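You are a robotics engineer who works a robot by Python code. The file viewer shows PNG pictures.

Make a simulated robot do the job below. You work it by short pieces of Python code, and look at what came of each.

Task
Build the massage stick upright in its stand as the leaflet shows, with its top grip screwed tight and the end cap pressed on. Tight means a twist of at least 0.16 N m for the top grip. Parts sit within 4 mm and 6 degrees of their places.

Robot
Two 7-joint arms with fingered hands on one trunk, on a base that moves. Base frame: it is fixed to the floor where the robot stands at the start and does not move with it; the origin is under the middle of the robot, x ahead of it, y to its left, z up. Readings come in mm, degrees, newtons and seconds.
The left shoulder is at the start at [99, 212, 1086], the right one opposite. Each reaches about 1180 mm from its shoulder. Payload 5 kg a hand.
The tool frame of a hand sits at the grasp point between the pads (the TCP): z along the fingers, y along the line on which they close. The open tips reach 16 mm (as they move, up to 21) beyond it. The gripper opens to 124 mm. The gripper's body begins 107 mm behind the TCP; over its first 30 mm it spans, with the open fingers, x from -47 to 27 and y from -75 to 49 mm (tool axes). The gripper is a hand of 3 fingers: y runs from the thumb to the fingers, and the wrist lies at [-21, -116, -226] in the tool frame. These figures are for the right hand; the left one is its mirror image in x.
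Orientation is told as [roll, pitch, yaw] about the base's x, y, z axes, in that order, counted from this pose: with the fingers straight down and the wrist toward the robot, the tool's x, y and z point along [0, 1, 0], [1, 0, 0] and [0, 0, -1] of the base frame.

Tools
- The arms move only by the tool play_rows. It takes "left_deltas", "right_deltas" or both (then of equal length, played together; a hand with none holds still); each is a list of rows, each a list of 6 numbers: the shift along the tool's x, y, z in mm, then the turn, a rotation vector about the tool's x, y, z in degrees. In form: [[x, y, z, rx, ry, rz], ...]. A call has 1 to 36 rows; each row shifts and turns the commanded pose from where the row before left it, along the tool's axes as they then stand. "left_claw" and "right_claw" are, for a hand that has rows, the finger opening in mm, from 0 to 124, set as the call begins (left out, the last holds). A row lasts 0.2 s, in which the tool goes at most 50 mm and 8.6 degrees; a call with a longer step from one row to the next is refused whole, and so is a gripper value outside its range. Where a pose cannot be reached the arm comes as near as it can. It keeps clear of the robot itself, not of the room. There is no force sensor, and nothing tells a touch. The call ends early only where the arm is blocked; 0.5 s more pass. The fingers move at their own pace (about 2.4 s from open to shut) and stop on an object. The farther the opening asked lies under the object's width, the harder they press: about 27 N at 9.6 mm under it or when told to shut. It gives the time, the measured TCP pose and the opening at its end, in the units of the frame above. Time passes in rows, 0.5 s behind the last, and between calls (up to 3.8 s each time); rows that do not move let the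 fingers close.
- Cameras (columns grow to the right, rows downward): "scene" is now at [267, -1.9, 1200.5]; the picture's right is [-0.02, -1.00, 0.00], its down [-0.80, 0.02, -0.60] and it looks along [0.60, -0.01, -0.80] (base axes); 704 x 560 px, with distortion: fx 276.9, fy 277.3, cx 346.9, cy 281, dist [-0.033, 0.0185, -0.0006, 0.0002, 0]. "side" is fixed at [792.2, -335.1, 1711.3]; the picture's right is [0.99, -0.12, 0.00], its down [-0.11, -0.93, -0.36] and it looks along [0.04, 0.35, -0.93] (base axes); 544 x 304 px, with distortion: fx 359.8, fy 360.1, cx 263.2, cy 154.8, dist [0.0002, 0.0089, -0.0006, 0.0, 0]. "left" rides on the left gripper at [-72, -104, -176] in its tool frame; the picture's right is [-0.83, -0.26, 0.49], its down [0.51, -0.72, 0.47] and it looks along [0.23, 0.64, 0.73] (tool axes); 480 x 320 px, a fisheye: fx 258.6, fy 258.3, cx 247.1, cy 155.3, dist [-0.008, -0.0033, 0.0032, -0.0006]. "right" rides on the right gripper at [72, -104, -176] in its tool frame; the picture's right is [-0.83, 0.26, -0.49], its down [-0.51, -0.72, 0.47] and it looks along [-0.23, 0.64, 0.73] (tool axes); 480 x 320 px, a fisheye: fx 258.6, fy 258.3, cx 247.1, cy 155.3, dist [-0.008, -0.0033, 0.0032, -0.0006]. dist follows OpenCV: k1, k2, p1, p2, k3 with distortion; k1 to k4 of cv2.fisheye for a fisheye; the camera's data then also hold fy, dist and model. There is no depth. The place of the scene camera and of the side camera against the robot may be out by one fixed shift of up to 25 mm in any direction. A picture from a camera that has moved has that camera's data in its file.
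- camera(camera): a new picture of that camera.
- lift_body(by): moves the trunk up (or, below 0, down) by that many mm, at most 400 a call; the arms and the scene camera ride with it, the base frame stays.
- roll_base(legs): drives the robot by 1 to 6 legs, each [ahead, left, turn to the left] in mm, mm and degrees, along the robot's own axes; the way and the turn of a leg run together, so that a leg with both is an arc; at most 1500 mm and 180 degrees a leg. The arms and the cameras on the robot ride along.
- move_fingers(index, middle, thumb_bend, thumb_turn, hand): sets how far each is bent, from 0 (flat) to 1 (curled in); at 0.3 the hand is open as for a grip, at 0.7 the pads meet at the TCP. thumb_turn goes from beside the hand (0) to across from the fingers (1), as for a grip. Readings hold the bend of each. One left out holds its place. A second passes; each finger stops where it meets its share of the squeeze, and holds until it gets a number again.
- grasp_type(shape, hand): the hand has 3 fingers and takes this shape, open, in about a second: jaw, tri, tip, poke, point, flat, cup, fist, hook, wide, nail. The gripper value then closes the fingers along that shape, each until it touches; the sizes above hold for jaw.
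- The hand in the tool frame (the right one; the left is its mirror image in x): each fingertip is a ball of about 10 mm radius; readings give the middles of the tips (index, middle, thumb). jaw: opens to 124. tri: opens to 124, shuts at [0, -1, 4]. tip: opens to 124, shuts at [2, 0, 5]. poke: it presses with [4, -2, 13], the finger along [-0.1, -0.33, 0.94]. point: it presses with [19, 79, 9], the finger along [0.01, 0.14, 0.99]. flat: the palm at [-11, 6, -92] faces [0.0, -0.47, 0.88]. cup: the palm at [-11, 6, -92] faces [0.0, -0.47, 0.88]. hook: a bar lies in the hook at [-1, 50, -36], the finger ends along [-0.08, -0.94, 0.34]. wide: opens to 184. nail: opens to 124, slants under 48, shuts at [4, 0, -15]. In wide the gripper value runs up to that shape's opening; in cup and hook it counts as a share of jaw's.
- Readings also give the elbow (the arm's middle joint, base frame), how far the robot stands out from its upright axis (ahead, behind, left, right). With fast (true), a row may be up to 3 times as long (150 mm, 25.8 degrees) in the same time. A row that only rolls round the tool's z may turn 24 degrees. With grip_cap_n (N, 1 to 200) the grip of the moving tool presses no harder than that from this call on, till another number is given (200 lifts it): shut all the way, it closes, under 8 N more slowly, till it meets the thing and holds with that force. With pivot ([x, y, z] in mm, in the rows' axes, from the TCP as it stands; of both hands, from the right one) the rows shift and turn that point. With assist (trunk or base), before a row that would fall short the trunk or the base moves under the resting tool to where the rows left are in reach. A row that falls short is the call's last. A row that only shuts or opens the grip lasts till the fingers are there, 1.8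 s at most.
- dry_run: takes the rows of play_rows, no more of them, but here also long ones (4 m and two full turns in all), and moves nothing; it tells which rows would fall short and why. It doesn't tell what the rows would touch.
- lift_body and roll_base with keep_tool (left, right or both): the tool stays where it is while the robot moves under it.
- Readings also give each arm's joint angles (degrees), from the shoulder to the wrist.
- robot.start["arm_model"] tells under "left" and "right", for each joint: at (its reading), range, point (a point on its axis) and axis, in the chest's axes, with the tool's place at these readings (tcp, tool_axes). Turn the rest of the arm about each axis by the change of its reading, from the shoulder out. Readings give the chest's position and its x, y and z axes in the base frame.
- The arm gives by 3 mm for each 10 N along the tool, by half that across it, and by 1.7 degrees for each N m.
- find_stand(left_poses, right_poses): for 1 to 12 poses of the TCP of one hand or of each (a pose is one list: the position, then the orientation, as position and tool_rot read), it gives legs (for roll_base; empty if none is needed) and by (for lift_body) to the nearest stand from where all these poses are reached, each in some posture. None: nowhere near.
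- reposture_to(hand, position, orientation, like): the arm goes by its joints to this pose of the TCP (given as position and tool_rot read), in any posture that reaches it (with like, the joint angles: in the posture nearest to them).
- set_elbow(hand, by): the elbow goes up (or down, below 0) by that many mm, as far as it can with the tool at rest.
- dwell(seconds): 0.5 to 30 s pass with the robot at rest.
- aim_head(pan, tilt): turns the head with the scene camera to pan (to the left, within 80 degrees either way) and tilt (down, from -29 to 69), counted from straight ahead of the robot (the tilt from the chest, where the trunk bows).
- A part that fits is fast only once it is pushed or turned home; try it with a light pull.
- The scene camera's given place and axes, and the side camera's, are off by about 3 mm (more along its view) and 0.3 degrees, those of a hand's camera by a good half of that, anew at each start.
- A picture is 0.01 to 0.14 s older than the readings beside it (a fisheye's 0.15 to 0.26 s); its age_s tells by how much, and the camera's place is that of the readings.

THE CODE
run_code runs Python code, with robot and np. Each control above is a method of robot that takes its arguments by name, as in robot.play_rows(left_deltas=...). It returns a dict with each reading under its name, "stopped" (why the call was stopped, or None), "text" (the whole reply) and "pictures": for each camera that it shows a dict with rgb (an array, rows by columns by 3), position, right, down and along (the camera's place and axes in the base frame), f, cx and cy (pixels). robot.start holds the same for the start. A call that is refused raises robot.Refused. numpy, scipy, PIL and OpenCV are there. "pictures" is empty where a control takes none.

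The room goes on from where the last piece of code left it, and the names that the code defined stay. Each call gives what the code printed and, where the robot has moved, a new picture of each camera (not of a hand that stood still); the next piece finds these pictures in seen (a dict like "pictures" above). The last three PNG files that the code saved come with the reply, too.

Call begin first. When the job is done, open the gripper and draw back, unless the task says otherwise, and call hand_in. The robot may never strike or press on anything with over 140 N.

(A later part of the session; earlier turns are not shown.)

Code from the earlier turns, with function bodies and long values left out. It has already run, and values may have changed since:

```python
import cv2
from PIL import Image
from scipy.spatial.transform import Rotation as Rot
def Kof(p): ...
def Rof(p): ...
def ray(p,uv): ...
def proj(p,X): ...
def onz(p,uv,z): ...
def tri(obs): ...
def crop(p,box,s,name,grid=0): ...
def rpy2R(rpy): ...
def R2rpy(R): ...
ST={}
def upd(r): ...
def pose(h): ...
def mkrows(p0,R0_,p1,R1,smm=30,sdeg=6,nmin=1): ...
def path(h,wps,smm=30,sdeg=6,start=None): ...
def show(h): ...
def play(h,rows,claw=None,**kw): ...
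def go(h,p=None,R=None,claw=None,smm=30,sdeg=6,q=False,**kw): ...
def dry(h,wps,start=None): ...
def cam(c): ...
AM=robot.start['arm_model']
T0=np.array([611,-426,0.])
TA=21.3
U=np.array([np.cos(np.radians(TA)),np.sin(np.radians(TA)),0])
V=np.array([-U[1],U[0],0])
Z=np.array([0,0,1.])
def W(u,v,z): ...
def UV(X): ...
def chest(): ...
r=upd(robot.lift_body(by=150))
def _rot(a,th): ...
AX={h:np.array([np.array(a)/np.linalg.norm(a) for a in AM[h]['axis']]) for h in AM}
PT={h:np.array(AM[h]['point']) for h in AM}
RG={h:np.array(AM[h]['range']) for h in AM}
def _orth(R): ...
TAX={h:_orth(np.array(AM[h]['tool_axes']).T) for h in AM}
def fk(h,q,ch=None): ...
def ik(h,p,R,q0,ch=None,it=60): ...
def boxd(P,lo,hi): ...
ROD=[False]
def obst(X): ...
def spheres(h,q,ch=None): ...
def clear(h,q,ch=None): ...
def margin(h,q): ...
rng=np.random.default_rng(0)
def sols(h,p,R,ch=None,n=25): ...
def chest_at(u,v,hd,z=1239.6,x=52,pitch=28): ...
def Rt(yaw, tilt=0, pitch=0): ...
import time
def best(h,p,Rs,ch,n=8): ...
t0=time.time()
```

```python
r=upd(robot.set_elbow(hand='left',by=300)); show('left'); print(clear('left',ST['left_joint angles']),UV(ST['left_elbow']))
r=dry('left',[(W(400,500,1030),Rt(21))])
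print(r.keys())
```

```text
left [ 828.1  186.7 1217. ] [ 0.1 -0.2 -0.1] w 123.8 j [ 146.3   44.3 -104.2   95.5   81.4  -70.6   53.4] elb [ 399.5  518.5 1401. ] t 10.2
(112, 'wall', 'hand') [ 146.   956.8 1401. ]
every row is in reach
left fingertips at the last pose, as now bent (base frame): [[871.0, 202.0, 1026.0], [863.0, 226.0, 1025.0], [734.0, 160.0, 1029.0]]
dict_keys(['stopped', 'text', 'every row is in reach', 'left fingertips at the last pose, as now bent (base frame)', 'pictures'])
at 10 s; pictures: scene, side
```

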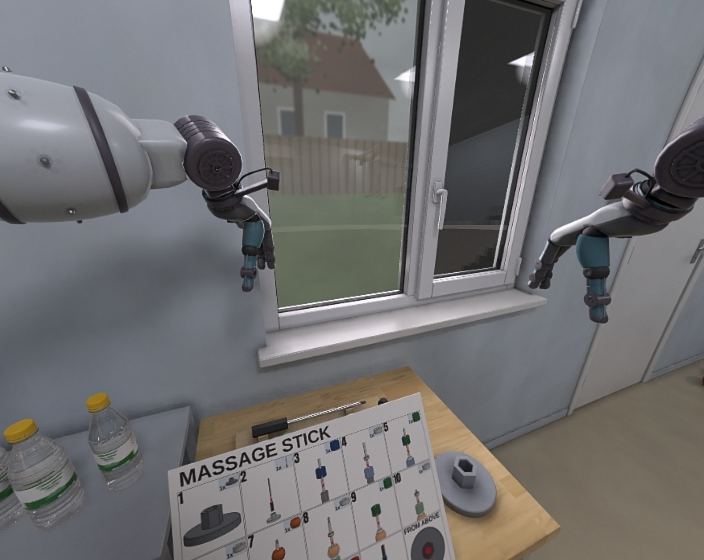

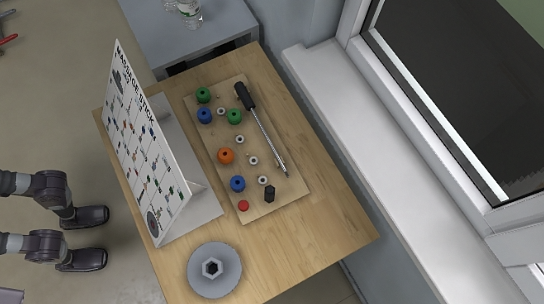

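```python
go('right',[640,-220,1150],Rt(10))
go('left',[660,260,1200],Rt(0))
print(ST['stands out'])
def base(): return np.array(ST['robot x, y, heading'],float)
def drive(u,v,hd,**kw):
    b=base(); t=W(u,v,0)[:2]-b[:2]; a=np.radians(b[2]); c,s=np.cos(a),np.sin(a)
    legs=[]
    if np.linalg.norm(t)>3: legs.append([float(c*t[0]+s*t[1]),float(-s*t[0]+c*t[1]),0.])
    if abs(hd-b[2])>1: legs.append([0.,0.,float(hd-b[2])])
    r=upd(robot.roll_base(legs=legs,**kw)); b=base(); print('base',UV([b[0],b[1],0])[:2],b[2],'t',ST['time_s']); return r
r=drive(-450,-150,45)
show('left');show('right')
```

```text
right [ 642.2 -218.1 1150.6] [ 0.  -0.3  9.8] w 123.9 j [  3.5 131.4  30.4 126.2  86.7 -44.   60. ] elb [ 237.7 -558.9 1516.3] t 12.1
left [ 658.9  260.5 1202.1] [ 0.  -0.2  0. ] w 123.8 j [ 149.3   64.8 -100.2  121.3   79.9  -78.2   57.8] elb [ 278.7  628.  1350.1] t 14.1
[755.0, 262.0, 712.0, 655.0]
base [-453.1 -121.7] 44.2 t 22.9
left [ 528.1  -62.5 1201.4] [ 0.   0.  44.1] w 123.8 j [ 149.3   64.7 -100.2  121.3   80.   -78.3   57.8] elb [  -1.3  -63.5 1348.8] t 22.9
right [ 849.7 -419.1 1150.5] [ 0.  -0.2 53.7] w 123.9 j [  3.6 131.5  30.3 126.2  86.8 -43.9  60. ] elb [ 793.2 -944.7 1520.6] t 22.9
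at 23 s; pictures: scene, right, left, side
```

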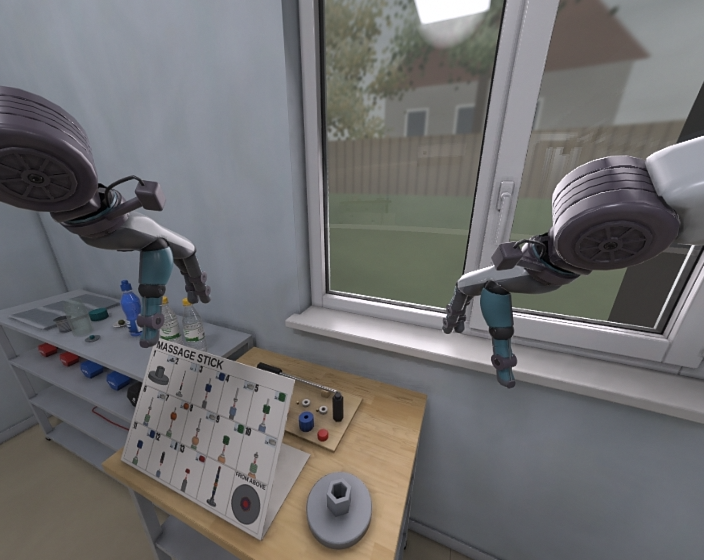

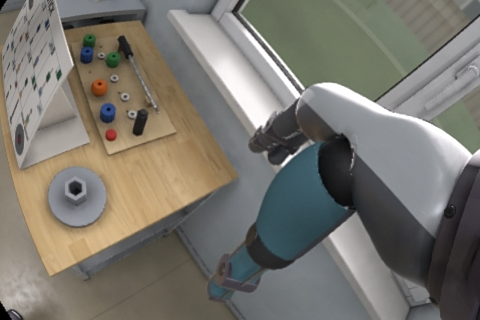

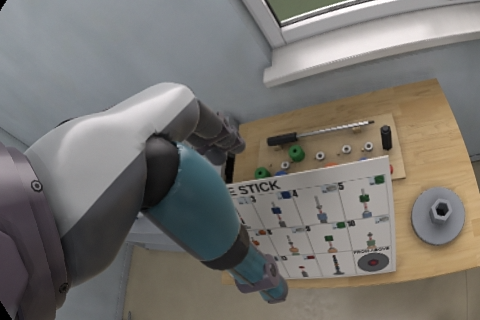

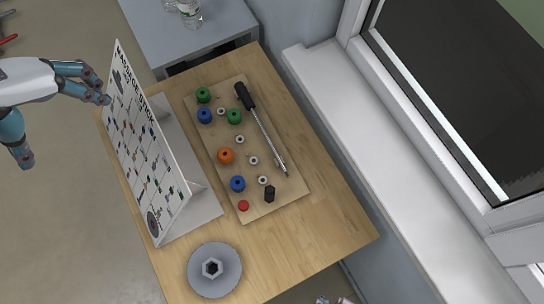

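```python
Rr2,L2=seen['right'],seen['left']
for nm,X in dict(red=[782,-111.9,780.9],blue=[771.3,-55.7,803.3],corner=[1117.2,-229,763.1]).items(): print(nm,proj(Rr2,X),proj(L2,X))
crop(Rr2,(40,10,260,240),4,'a.png',20)
def sweep(h,p,R,q0,ch):
    # self-motion family through q0
    q,ok=ik(h,p,R,q0,ch,100)
    if not ok: return []
    out=[q]
    for sg in(1,-1):
        qq=q.copy();prev=None
        for k in range(40):
            pp,RR,pts,axs=fk(h,qq,ch);J=np.vstack([np.cross(axs,pp-pts).T,250*axs.T]);n=np.linalg.svd(J)[2][-1]
            n=n*sg*np.sign(n[2]) if prev is None else n*np.sign(n@prev); prev=n
            q2,ok=ik(h,p,R,qq+n*10,ch,10)
            if not ok or np.linalg.norm(q2-qq)<4: break
            qq=q2;out.append(qq)
    return out
def score(h,q,ch): return min(clear(h,q,ch)[0],100)+2*min(margin(h,q),30)
qup=ST['right_joint angles']
for (u,v,hd,z,x,pt) in [(-120,-380,80,1239.6,52,28),(-120,-380,80,1370,25,20),(-60,-300,90,1370,25,20)]:
    ch=chest_at(u,v,hd,z,x,pt); print('stand',u,v,hd,z)
    for nm,h,p,Rs,rod in [('rodpick','right',W(408,430,800),[(t,Rt(21,t)) for t in(0,20)],0),('rodplace','right',W(128,126,950),[(y,Rt(y,-90)) for y in (140,170,200)],0),
                     ('farpick','right',W(280,570,790),[(y,Rt(y,28)) for y in (50,80,110)],1130),('nearpick','right',W(280,290,790),[(y,Rt(y,28)) for y in (50,80,110)],1130),
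                     ('top','right',W(128,126,1150),[(y,Rt(y,28)) for y in (30,60,90,120)],0),('bottom','right',W(128,126,900),[(y,Rt(y,28)) for y in (30,60,90,120)],0),('screw','right',W(128,126,1170),[(y,Rt(y,0)) for y in (30,90,150,200)],0)]:
        ROD[0]=rod;o=[]
        for a,R in Rs:
            f=sweep(h,p,R,qup,ch)
            if f: q=max(f,key=lambda q:score(h,q,ch)); o.append((score(h,q,ch),a,q))
        o.sort(key=lambda a:-a[0])
        print('  ',nm,[(a[1],round(a[0])) for a in o],*([o[0][2],clear(h,o[0][2],ch),UV(fk(h,o[0][2],ch)[2][3])] if o else []))
ROD[0]=0
```

```text
red [113.1 134.2] [387.2 167.2]
blue [109.5 109.9] [364.2 163.7]
corner [239.5 175.3] [435.5  76.8]
stand -120 -380 80 1239.6
   rodpick []
   rodplace [(200, -42)] [-49.7 145.   32.3 131.9 -73.2 -54.4  57.1] (-46, 'wall', 'upper') [ 526.  -223.1 1286.4]
   farpick []
   nearpick []
   top [(90, 33), (120, 24)] [ -9.3 145.   48.7 133.5  69.8 -30.1 111.9] (29, 'wall', 'upper') [ 450.8 -334.6 1539.8]
   bottom [(120, -33), (90, -40)] [-42.1 144.5  46.3 121.7  55.9 -11.7  79.1] (-38, 'wall', 'upper') [ 518.3 -231.6 1344.9]
   screw [(150, 16)] [-17.4 145.   60.6 120.3 120.2 -36.2   1.8] (12, 'wall', 'upper') [ 467.7 -300.  1505.5]
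stand -120 -380 80 1370
   rodpick []
   rodplace []
   farpick []
   nearpick []
   top [(90, -1), (120, -3)] [-37.3 144.4  50.  131.8  43.4 -35.8 123.8] (-6, 'wall', 'upper') [ 485.9 -283.7 1562.7]
   bottom []
   screw [(150, -3)] [-40.9 145.   60.5 120.5  98.2 -32.   11.3] (-7, 'wall', 'upper') [ 486.7 -268.7 1547.2]
stand -60 -300 90 1370
   rodpick []
   rodplace []
   farpick []
   nearpick []
   top [(120, -8)] [-17.6 146.   23.9 139.8  -4.2  -9.7 157. ] (-10, 'wall', 'upper') [ 490.1 -174.5 1663.9]
   bottom [(120, -61)] [-57.7 143.1  31.  127.6 -17.6 -24.9 146.2] (-69, 'wall', 'upper') [ 549.1  -70.6 1417. ]
   screw [(150, -15), (200, -29)] [-19.9 143.5  39.6 138.9  75.7 -20.7  45.9] (-22, 'wall', 'upper') [ 501.7 -175.  1650.8]
at 23 s; pictures: a.png
```

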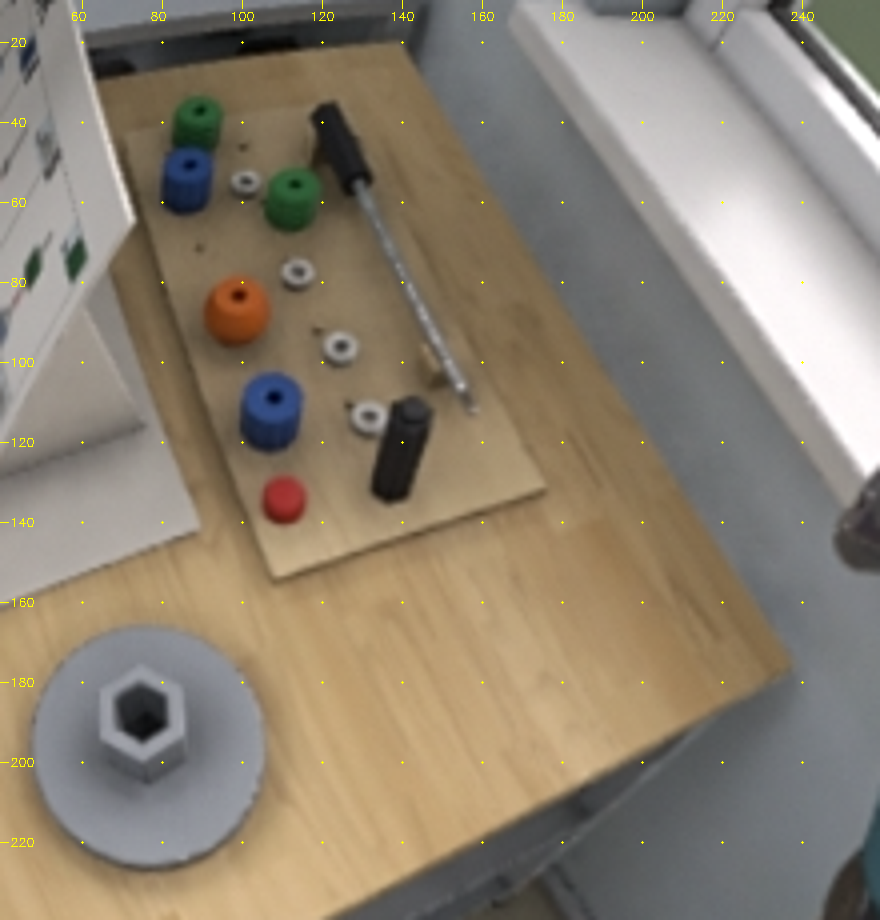

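```python
qn=[90,15,-45,90,45,-70,55]
for (u,v,hd,z,x,pt) in [(-120,-380,80,1370,25,20),(-100,-280,85,1370,25,20),(-150,-500,80,1370,25,20),(-200,-600,80,1370,25,20),(-80,-330,85,1239,52,28)]:
    ch=chest_at(u,v,hd,z,x,pt); print('stand',u,v,hd,z)
    for nm,h,p,Rs,rod in [('rodpick','right',W(408,430,800),[(t,Rt(21,t)) for t in(0,20)],0),('rodplace','right',W(128,126,950),[(y,Rt(y,-90)) for y in (110,140,170)],0),
                     ('farpick','right',W(280,570,790),[(y,Rt(y,28)) for y in (50,80,110)],1130),('nearpick','right',W(280,290,790),[(y,Rt(y,28)) for y in (50,80,110)],1130),
                     ('top','right',W(128,126,1150),[(y,Rt(y,28)) for y in (30,60,90,120)],0),('bottom','right',W(128,126,900),[(y,Rt(y,28)) for y in (30,60,90,120)],0),('screw','right',W(128,126,1170),[(y,Rt(y,0)) for y in (30,90,150,200)],0)]:
        ROD[0]=rod;o=[]
        for a,R in Rs:
            f=sweep(h,p,R,qn,ch)
            if f: q=max(f,key=lambda q:score(h,q,ch)); o.append((score(h,q,ch),a,q))
        o.sort(key=lambda a:-a[0])
        print('  ',nm,[(a[1],round(a[0])) for a in o],*([o[0][2],clear(h,o[0][2],ch),UV(fk(h,o[0][2],ch)[2][3])] if o else []))
ROD[0]=0
```

```text
stand -120 -380 80 1370
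   rodpick [(20, 113)] [  89.     3.9 -101.    40.3   39.2  -62.   126.2] (59, 'leaf', 'fore') [ 313.   -70.6 1185.3]
   rodplace [(140, 149), (110, 146), (170, 144)] [ 10.1   5.2 -43.  116.4 -72.3 -38.2 -25.8] (94, 'table', 'cam') [  70.8 -510.5  887.1]
   farpick []
   nearpick [(80, 135), (110, 122), (50, 95)] [ 52.1  23.1 -46.8  83.2  31.7 -46.9  50.2] (75, 'table', 'hand') [ 358.3 -315.4  994.6]
   top [(120, 131), (90, 124), (60, 109), (30, 45)] [ 56.6  16.5 -24.6 120.8  61.3 -97.6  28.4] (96, 'sill', 'upper') [ 344.5 -257.6 1010.9]
   bottom [(120, 148), (90, 147), (30, 145), (60, 139)] [ 38.7  21.7 -31.6 110.3  53.8 -74.   10.5] (88, 'leaf', 'hand') [ 310.3 -386.7  945.5]
   screw [(30, 147), (90, 129), (150, 125), (200, 113)] [ 143.     9.8 -117.3  116.7   91.9  -90.1  148.3] (141, 'wall', 'upper') [ 339.1 -129.3 1608.9]
stand -100 -280 85 1370
   rodpick [(20, 138), (0, 136)] [ 66.3  21.8 -62.2  73.7   8.1 -82.1 118.6] (78, 'leaf', 'fore') [ 393.4  -94.2 1060.5]
   rodplace [(110, 152), (140, 130), (170, 125)] [ 15.6   6.1 -56.6 113.5 -88.9 -85.  -16.1] (94, 'table', 'cam') [ 120.3 -359.1  884.2]
   farpick [(80, 132), (50, 91), (110, 73)] [ 68.8  10.7 -53.3  50.7  39.7 -37.   46.1] (72, 'leaf', 'cam') [ 328.2  -28.2 1065.9]
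   nearpick [(80, 135), (110, 122), (50, 95)] [ 30.6  24.5 -25.5 101.6  25.9 -54.7  43.1] (75, 'table', 'hand') [ 325.  -314.7  935.2]
   top [(120, 112)] [  44.5   15.9  -11.1  137.9   61.  -109.    31.5] (110, 'sill', 'upper') [ 319.7 -188.9  957.4]
   bottom [(120, 124), (30, 120), (90, 119), (60, 112)] [ 23.2  29.5 -23.  125.9  52.2 -73.1  13.7] (88, 'leaf', 'hand') [ 334.8 -382.5  942.5]
   screw [(30, 122), (200, 81), (150, 72)] [ 158.8    8.7 -127.4  133.1  100.9  -76.4  159.2] (185, 'wall', 'upper') [ 295.3  -57.8 1708. ]
stand -150 -500 80 1370
   rodpick []
   rodplace [(170, 160), (140, 154)] [ 41.8  27.7 -59.8 108.6 -46.4 -24.7 -11.9] (108, 'table', 'cam') [ 313.6 -520.2  963.4]
   farpick []
   nearpick [(80, 135), (110, 119), (50, 95)] [ 66.7  13.6 -54.2  57.1  42.8 -38.3  42.6] (75, 'table', 'hand') [ 311.3 -310.2 1055.1]
   top [(90, 160), (120, 160), (60, 136), (30, 121)] [ 69.4  22.5 -42.7 113.4  44.3 -84.1  59.8] (102, 'wall', 'upper') [ 378.1 -348.6 1089.8]
   bottom [(60, 160), (90, 160), (120, 148), (30, 145)] [ 54.3  22.6 -58.2 108.1   7.  -76.2  92.8] (109, 'sill', 'upper') [ 327.7 -422.3  999.2]
   screw [(90, 155), (150, 154), (30, 154), (200, 139)] [ 139.4   19.6 -119.7  110.2   69.9  -57.    89.5] (101, 'wall', 'upper') [ 378.8 -289.7 1573.9]
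stand -200 -600 80 1370
   rodpick []
   rodplace [(170, 160), (140, 154), (110, 137)] [ 64.6  27.5 -78.4  94.1 -54.7 -29.1  16.2] (108, 'table', 'cam') [ 329.2 -502.7 1054.4]
   farpick []
   nearpick [(50, 76)] [ 84.1  -2.4 -88.2  23.1  39.4 -30.7  93.5] (35, 'leaf', 'cam') [ 178.6 -276.8 1156. ]
   top [(60, 160), (90, 160), (120, 160), (30, 154)] [ 86.3  22.2 -62.9 101.4  33.3 -84.2  94.8] (127, 'wall', 'upper') [ 352.7 -389.4 1195.5]
   bottom [(60, 160), (90, 160), (30, 159), (120, 148)] [ 60.9  16.9 -55.6  91.3  11.8 -68.5  86.7] (132, 'leaf', 'hand') [ 264.8 -455.9 1024.1]
   screw [(90, 160), (150, 160), (200, 160), (30, 150)] [100.3  19.3 -73.1  92.   49.4 -84.3  57.9] (131, 'wall', 'upper') [ 348.8 -346.4 1295.4]
stand -80 -330 85 1239
   rodpick [(0, 117), (20, 101)] [ 118.    13.1 -118.7   65.9   68.9  -82.5  124. ] (60, 'wall', 'upper') [ 420.    28.3 1212.1]
   rodplace [(140, 109)] [ -4.4 -14.5 -37.5 136.4 -61.4 -25.7 -63.5] (94, 'table', 'cam') [ -83.8 -497.3  828. ]
   farpick [(80, 132), (110, 115), (50, 93)] [ 78.3   7.8 -42.5  61.2  31.9 -53.2  47.5] (72, 'leaf', 'cam') [347.7 -35.  945.3]
   nearpick [(80, 122), (110, 101), (50, 93)] [ 47.8  25.3 -28.6 111.4  26.2 -69.6  52. ] (62, 'table', 'fore') [ 389.1 -285.   826.4]
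   top [(120, 33)] [  74.3   14.8  -17.4  134.1   70.  -113.    49.3] (29, 'sill', 'upper') [400.6 -88.2 933. ]
   bottom [(120, 110), (30, 110)] [ 42.7  20.2 -21.  132.8  51.5 -92.1  24.4] (88, 'leaf', 'hand') [ 343.5 -296.7  799.7]
   screw [(30, 109), (200, 40), (150, 26), (90, 16)] [ 165.4   15.9 -109.9  124.3  108.8  -96.   149.6] (106, 'wall', 'upper') [ 373.6 -111.9 1566.8]
at 23 s; pictures: none, as the robot has not moved
```

```python
r=upd(robot.lift_body(by=125)); print(ST['chest position'],ST['chest axes'],ST['trunk travel left (down, up)'],ST['stands out'])
def rb(x,y,z):
    b=base();a=np.radians(b[2]);return np.array([b[0]+x*np.cos(a)-y*np.sin(a),b[1]+x*np.sin(a)+y*np.cos(a),z])
p=rb(660,-200,1130);R=Rt(base()[2]+0,20)
f=sweep('right',p,R,qn,chest()); q=max(f,key=lambda q:score('right',q,chest())); print(q,UV(p),clear('right',q))
qq=np.array(ST['right_joint angles'])
for t in np.linspace(0,1,8):
    x=qq+t*(q-qq); print(UV(fk('right',x)[0]),clear('right',x))
```

```text
[232.9, -709.1, 1370.5] [[0.7078, 0.6844, -0.1752], [-0.6952, 0.7188, -0.0003], [0.1257, 0.122, 0.9845]] [-550.0, 13.0] [758.0, 260.0, 692.0, 615.0]
[ 120.    61.5 -118.5  118.    64.7  -42.3   75.9] [ 232.7  -49.  1130. ] (290, 'wall', 'hand')
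[ 225.3  -77.5 1272.1] (309, 'wall', 'hand')
[ 280.8 -253.7 1310.7] (268, 'wall', 'hand')
[ 286.  -368.5 1285.2] (268, 'wall', 'hand')
[ 280.  -387.7 1219.5] (271, 'wall', 'hand')
[ 275.1 -319.4 1158.5] (267, 'wall', 'hand')
[ 263.1 -206.4 1128. ] (266, 'wall', 'hand')
[ 242.3 -102.5 1122.8] (278, 'wall', 'hand')
[ 232.7  -49.  1130. ] (290, 'wall', 'hand')
at 25 s; pictures: scene, right, left, side
```

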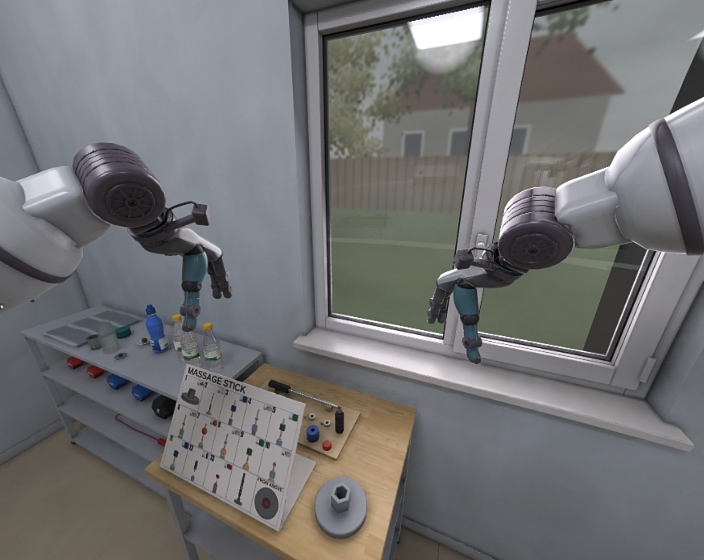

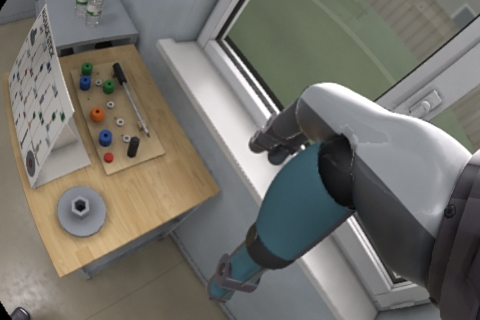

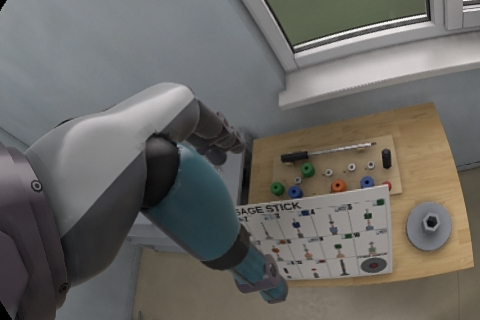

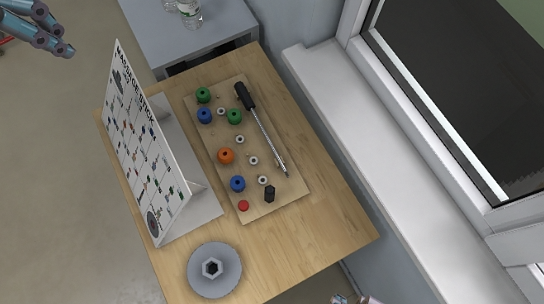

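```python
q=min(f,key=lambda q:abs(q[0]-65)); print(q,UV(fk('right',q)[2][3]))
try:
    r=upd(robot.reposture_to(hand='right',position=list(map(float,p)),orientation=list(map(float,R2rpy(R))),like=list(map(float,q)))); show('right')
except robot.Refused as e: print('refused',e)
print(ST['chest position'],ST['stands out'])
```

```text
[ 66.6  59.4 -53.2 118.   59.4 -66.8  60.2] [  15.5 -589.6 1237.1]
right [ 844.4 -387.7 1130.6] [20.2 -0.2 44.1] w 123.9 j [ 64.7  58.4 -50.9 117.9  58.7 -67.8  59.5] elb [ 838.1 -970.2 1225.1] t 30.6
[231.8, -711.6, 1370.5] [758.0, 260.0, 691.0, 698.0]
at 31 s; pictures: scene, right, left, side
```

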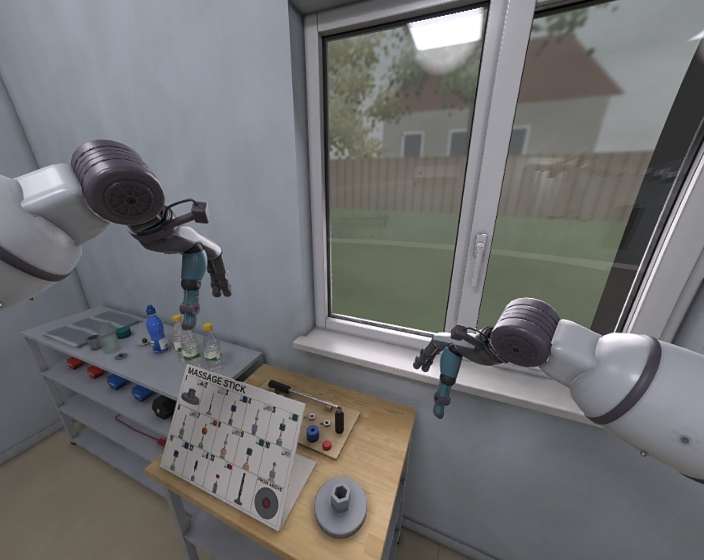

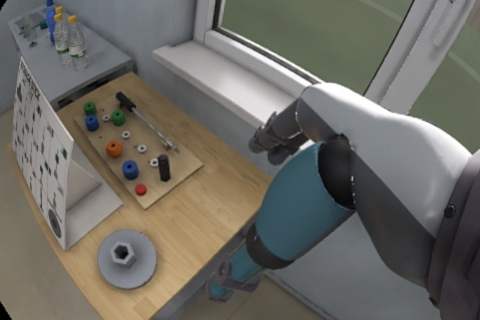

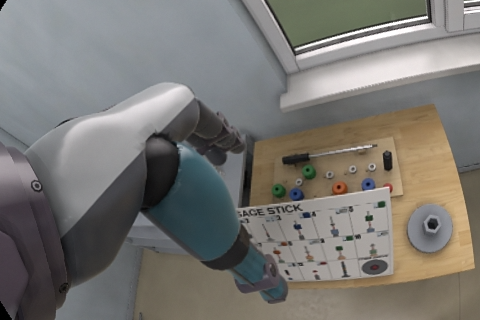

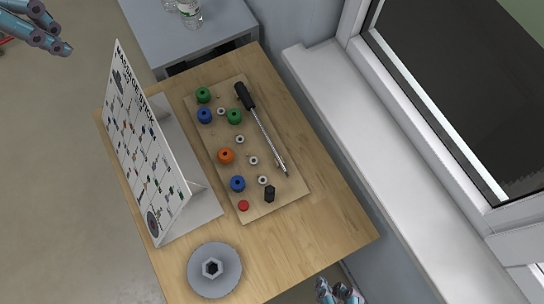

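```python
r=upd(robot.set_elbow(hand='right',by=-180)); show('right'); print(ST['stands out'])
r=drive(-400,-350,85)
r=drive(-130,-350,85)
show('right');show('left');print(clear('right',ST['right_joint angles']),clear('left',ST['left_joint angles']))
r=upd(robot.aim_head(pan=-8,tilt=42))
```

```text
right [ 844.8 -387.8 1130.5] [20.  -0.3 44.2] w 124.0 j [ 42.7  33.7 -14.1 117.9  45.3 -92.6  40.3] elb [ 750.1 -862.7 1047.3] t 32.6
[758.0, 260.0, 691.0, 561.0]
base [-402.7 -349.3] 85.4 t 37.2
base [-133.8 -348.5] 85.2 t 40.5
right [ 862.7 -157.1 1129.2] [20.  -0.2 85.3] w 124.0 j [ 42.7  33.7 -14.2 117.8  45.3 -92.6  40.3] elb [1105.5 -579.1 1047. ] t 40.5
left [ 409.6 -121.4 1327. ] [-0.1  0.1 85. ] w 123.8 j [ 95.3  57.6 -59.6 113.7  68.3 -92.4  49.8] elb [  40.9 -450.8 1360.4] t 40.5
(62, 'sill', 'upper') (439, 'leaf', 'hand')
at 42 s; pictures: scene, right, left, side
```

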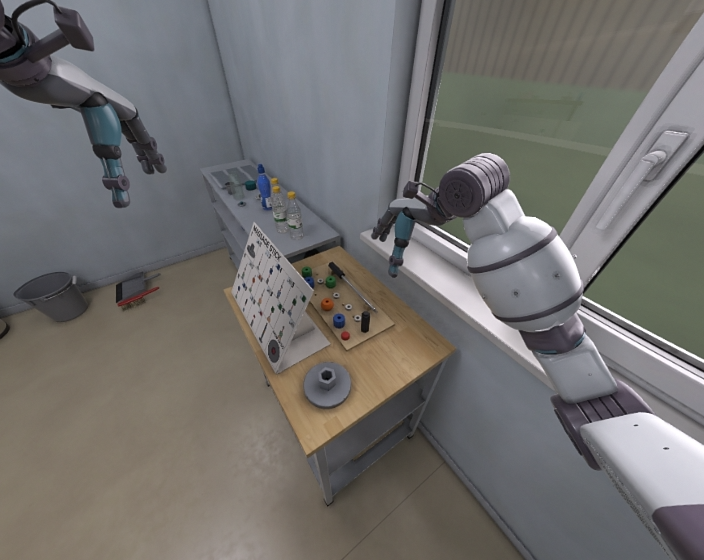

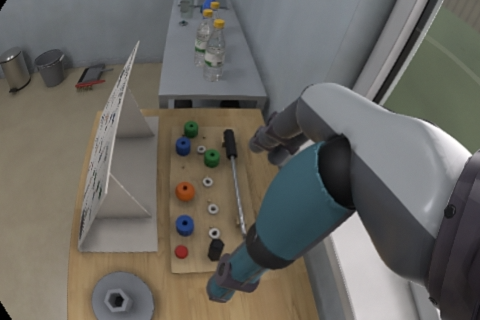

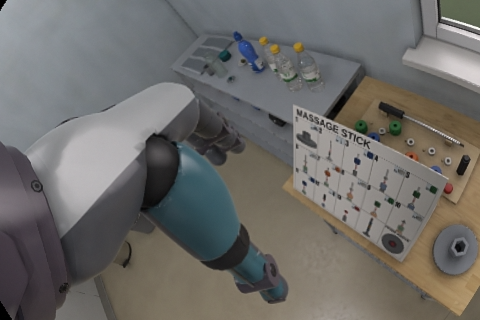

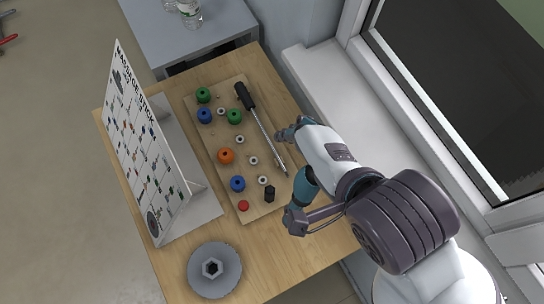

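```python
def spheres(h,q,ch=None):
    p,R,pts,axs=fk(h,q,ch); s=1 if h=='right' else -1
    X=[];r=[];n=[]
    for t in np.linspace(0.3,1,5): X.append(pts[1]+t*(pts[3]-pts[1]));r.append(80);n.append('upper')
    for t,rr in zip(np.linspace(0.15,1,7),[70,75,90,90,75,50,72]): X.append(pts[3]+t*(pts[5]-pts[3]));r.append(rr);n.append('fore')
    for c,rr,nn in [((72*s,-104,-176),28,'cam'),((-12*s,-70,-165),42,'hand'),((-10*s,-20,-115),40,'hand')]:
        X.append(p+R@np.array(c));r.append(rr);n.append(nn)
    return np.array(X),np.array(r),n
def sim(h,wps,q=None,ch=None,v=True):
    q=np.array(ST[h+'_joint angles'],float) if q is None else np.array(q,float)
    p,R=fk(h,q,ch)[:2];worst=(1e9,);mm=999;allok=True
    for r in path(h,wps,30,6,start=(p,R)):
        p=p+R@np.array(r[:3]);R=R@Rot.from_rotvec(r[3:],degrees=True).as_matrix()
        q,ok=ik(h,p,R,q,ch,30);allok&=ok;c=clear(h,q,ch);mm=min(mm,margin(h,q))
        if c[0]<worst[0]:worst=c
    if v: print('sim ok',allok,'worst',worst,'margin',round(mm),q,UV(fk(h,q,ch)[2][3]))
    return allok,worst,q
def show(h):
    q=ST[h+'_joint angles']
    print(h,'UV',UV(ST[h+'_position']),np.array(ST[h+'_tool_rot']),'w',ST[h+'_width'],'j',np.array(q).round(),'elb',UV(ST[h+'_elbow']).round(),clear(h,q),'t',ST['time_s'])
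def sgo(h,p=None,R=None,minc=25,**kw):
    p0,R0_=pose(h); p=p0 if p is None else p; R=R0_ if R is None else R
    ok,w,q=sim(h,[(p,R)],v=False)
    if not ok or w[0]<minc: raise RuntimeError(f'unsafe {ok} {w} {q}')
    return go(h,p,R,**kw)
VW={}
sgo('right',W(300,100,930),Rt(85,20)); robot.dwell(seconds=0.5); VW['a']=cam('right')
sgo('right',W(370,300,900),Rt(85,20)); robot.dwell(seconds=0.5); VW['b']=cam('right')
Image.fromarray(VW['a']['rgb']).resize((1440,960),Image.BICUBIC).save('a.png')
Image.fromarray(VW['b']['rgb']).resize((1440,960),Image.BICUBIC).save('b.png')
```

```text
right UV [301.6  99.7 929.5] [20.  -0.2 85.3] w 124.0 j [ 19.  35. -14. 120.  36. -73.  36.] elb [ 341. -463.  980.] (95, 'sill', 'upper') t 43.8
right UV [372.  299.  899.6] [20.   0.2 84.9] w 124.0 j [ 42.  23. -22.  85.  36. -66.  26.] elb [ 332. -272. 1004.] (82, 'sill', 'hand') t 46.4
at 47 s; pictures: scene, right, side, a.png, b.png
```

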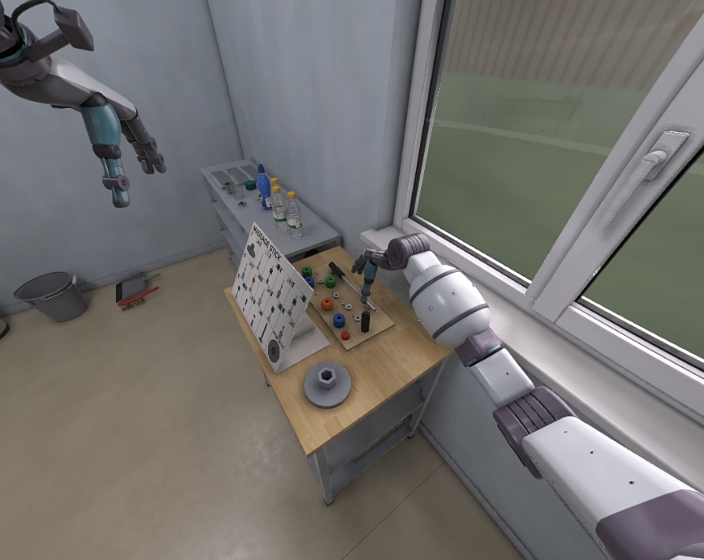

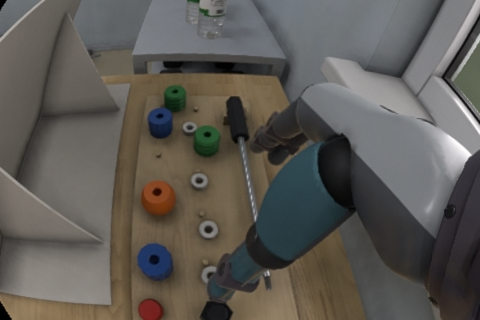

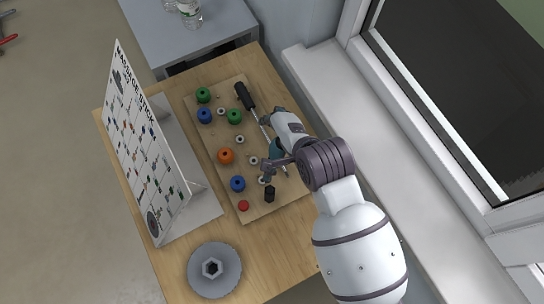

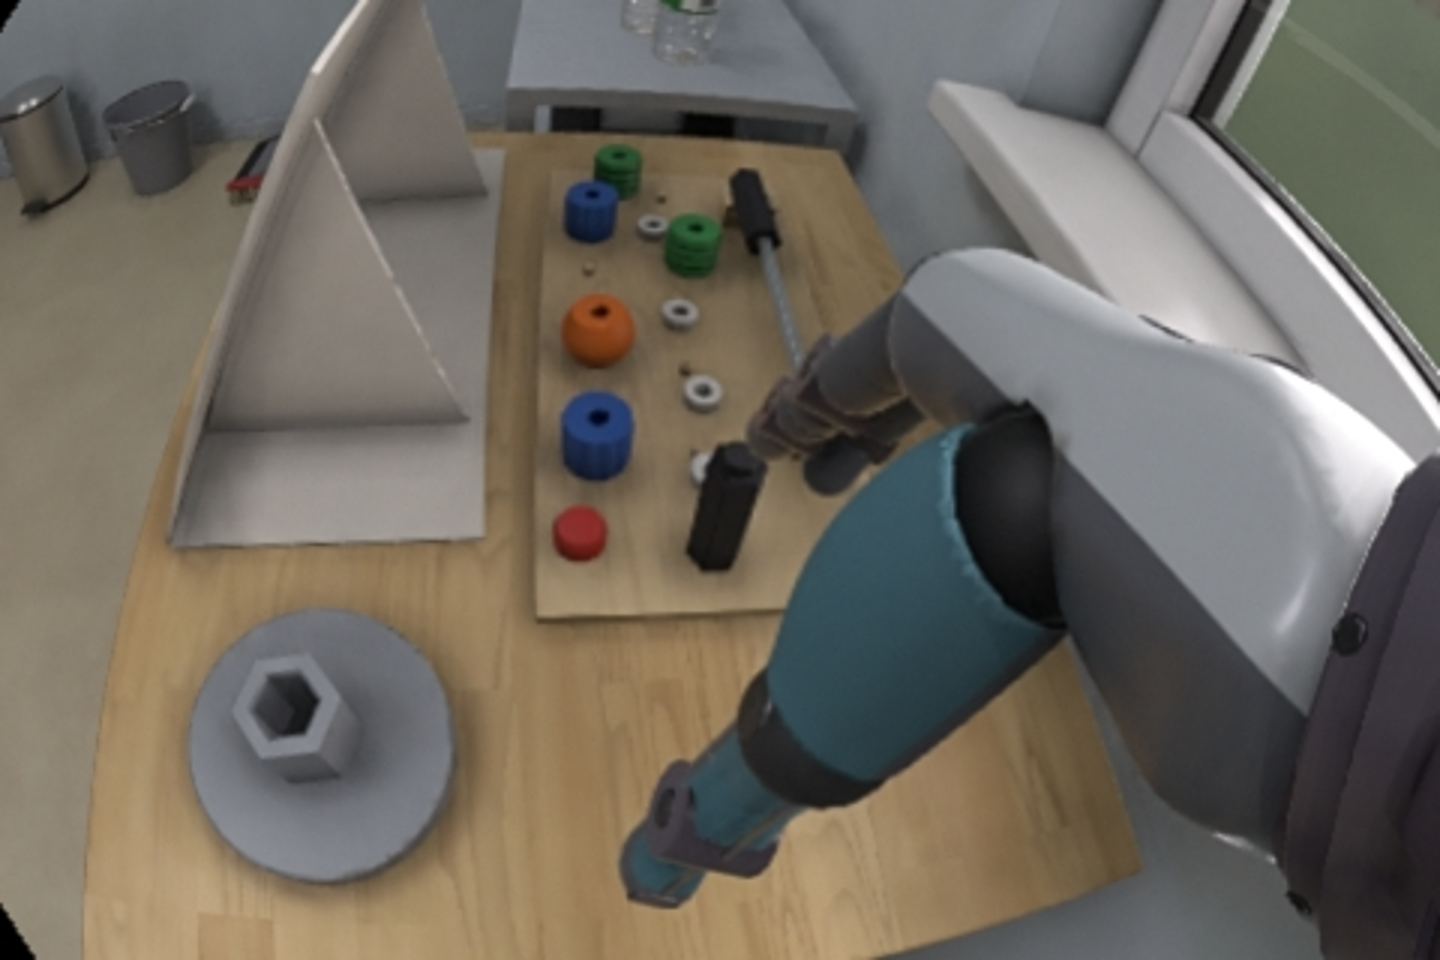

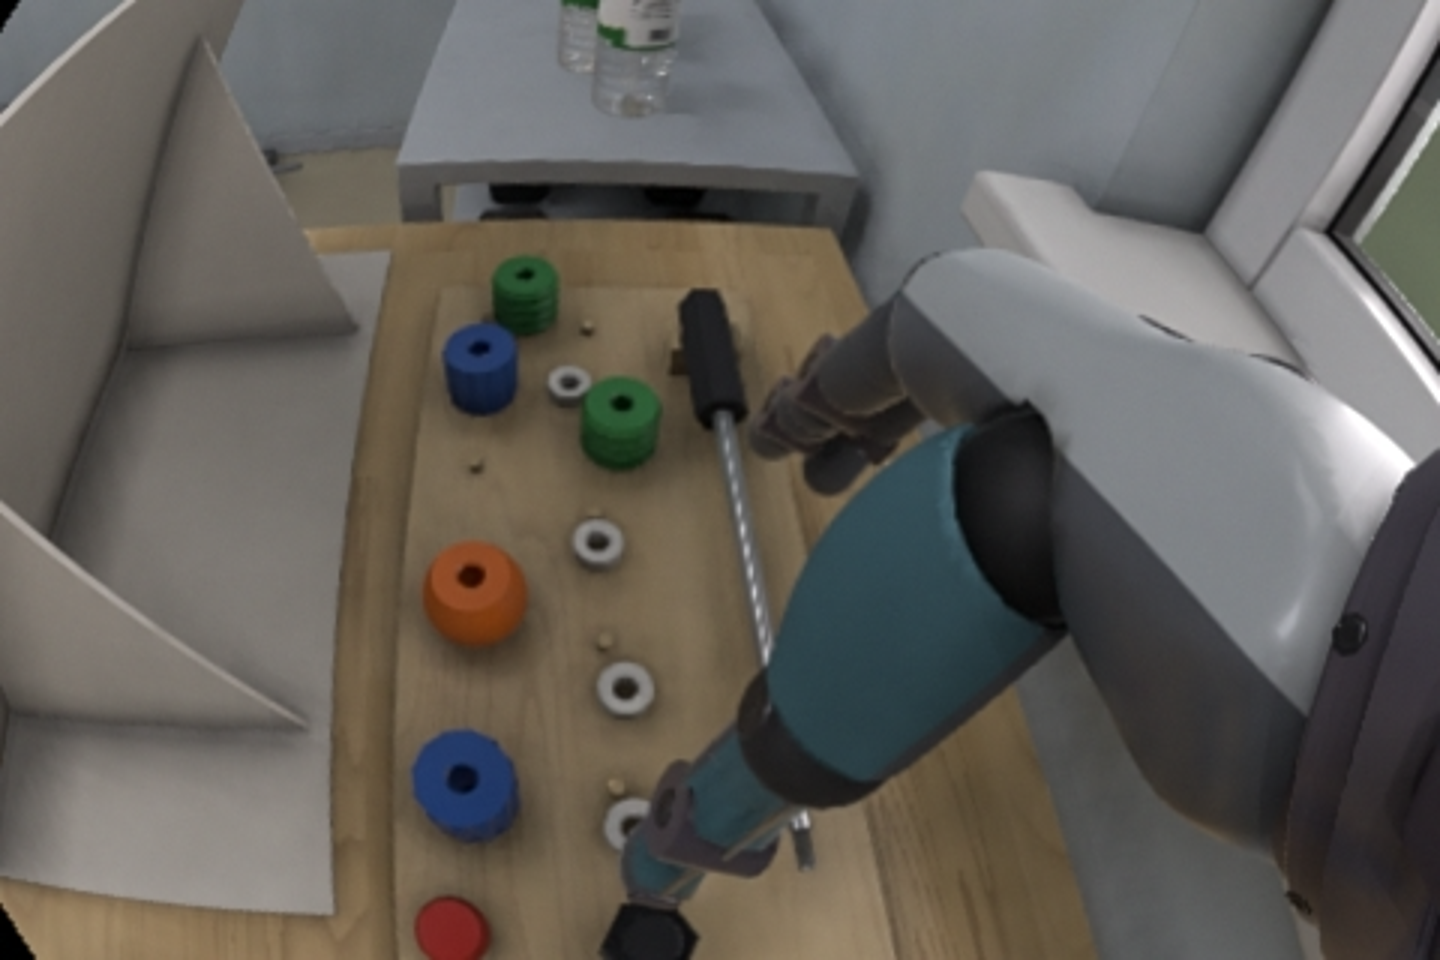

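```python
sgo('right',W(390,450,870),Rt(75,15)); robot.dwell(seconds=0.5); VW['c']=cam('right')
print(sim('right',[(W(408,410,880),Rt(21,5))]))
sgo('right',W(408,410,880),Rt(21,5)); robot.dwell(seconds=0.5); VW['d']=cam('right')
Image.fromarray(VW['c']['rgb']).resize((1440,960),Image.BICUBIC).save('a.png')
Image.fromarray(VW['d']['rgb']).resize((1440,960),Image.BICUBIC).save('b.png')
```

```text
right UV [389.2 452.3 869.7] [14.8  0.  74.9] w 124.0 j [ 58.   9. -26.  53.  21. -56.  31.] elb [ 280. -120. 1076.] (69, 'sill', 'hand') t 49.2
sim ok True worst (42, 'leaf', 'fore') margin 23 [ 61.9   0.2 -26.7  46.9 -15.3 -86.   84.4] [ 224.2  -68.2 1096.6]
(True, (42, 'leaf', 'fore'), array([ 61.9,   0.2, -26.7,  46.9, -15.3, -86. ,  84.4]))
right UV [406.6 410.  880.7] [ 5.4  0.2 20.8] w 124.0 j [ 62.   0. -26.  48. -16. -86.  85.] elb [ 225.  -71. 1094.] (43, 'leaf', 'fore') t 52.3
at 53 s; pictures: scene, right, side, a.png, b.png
```

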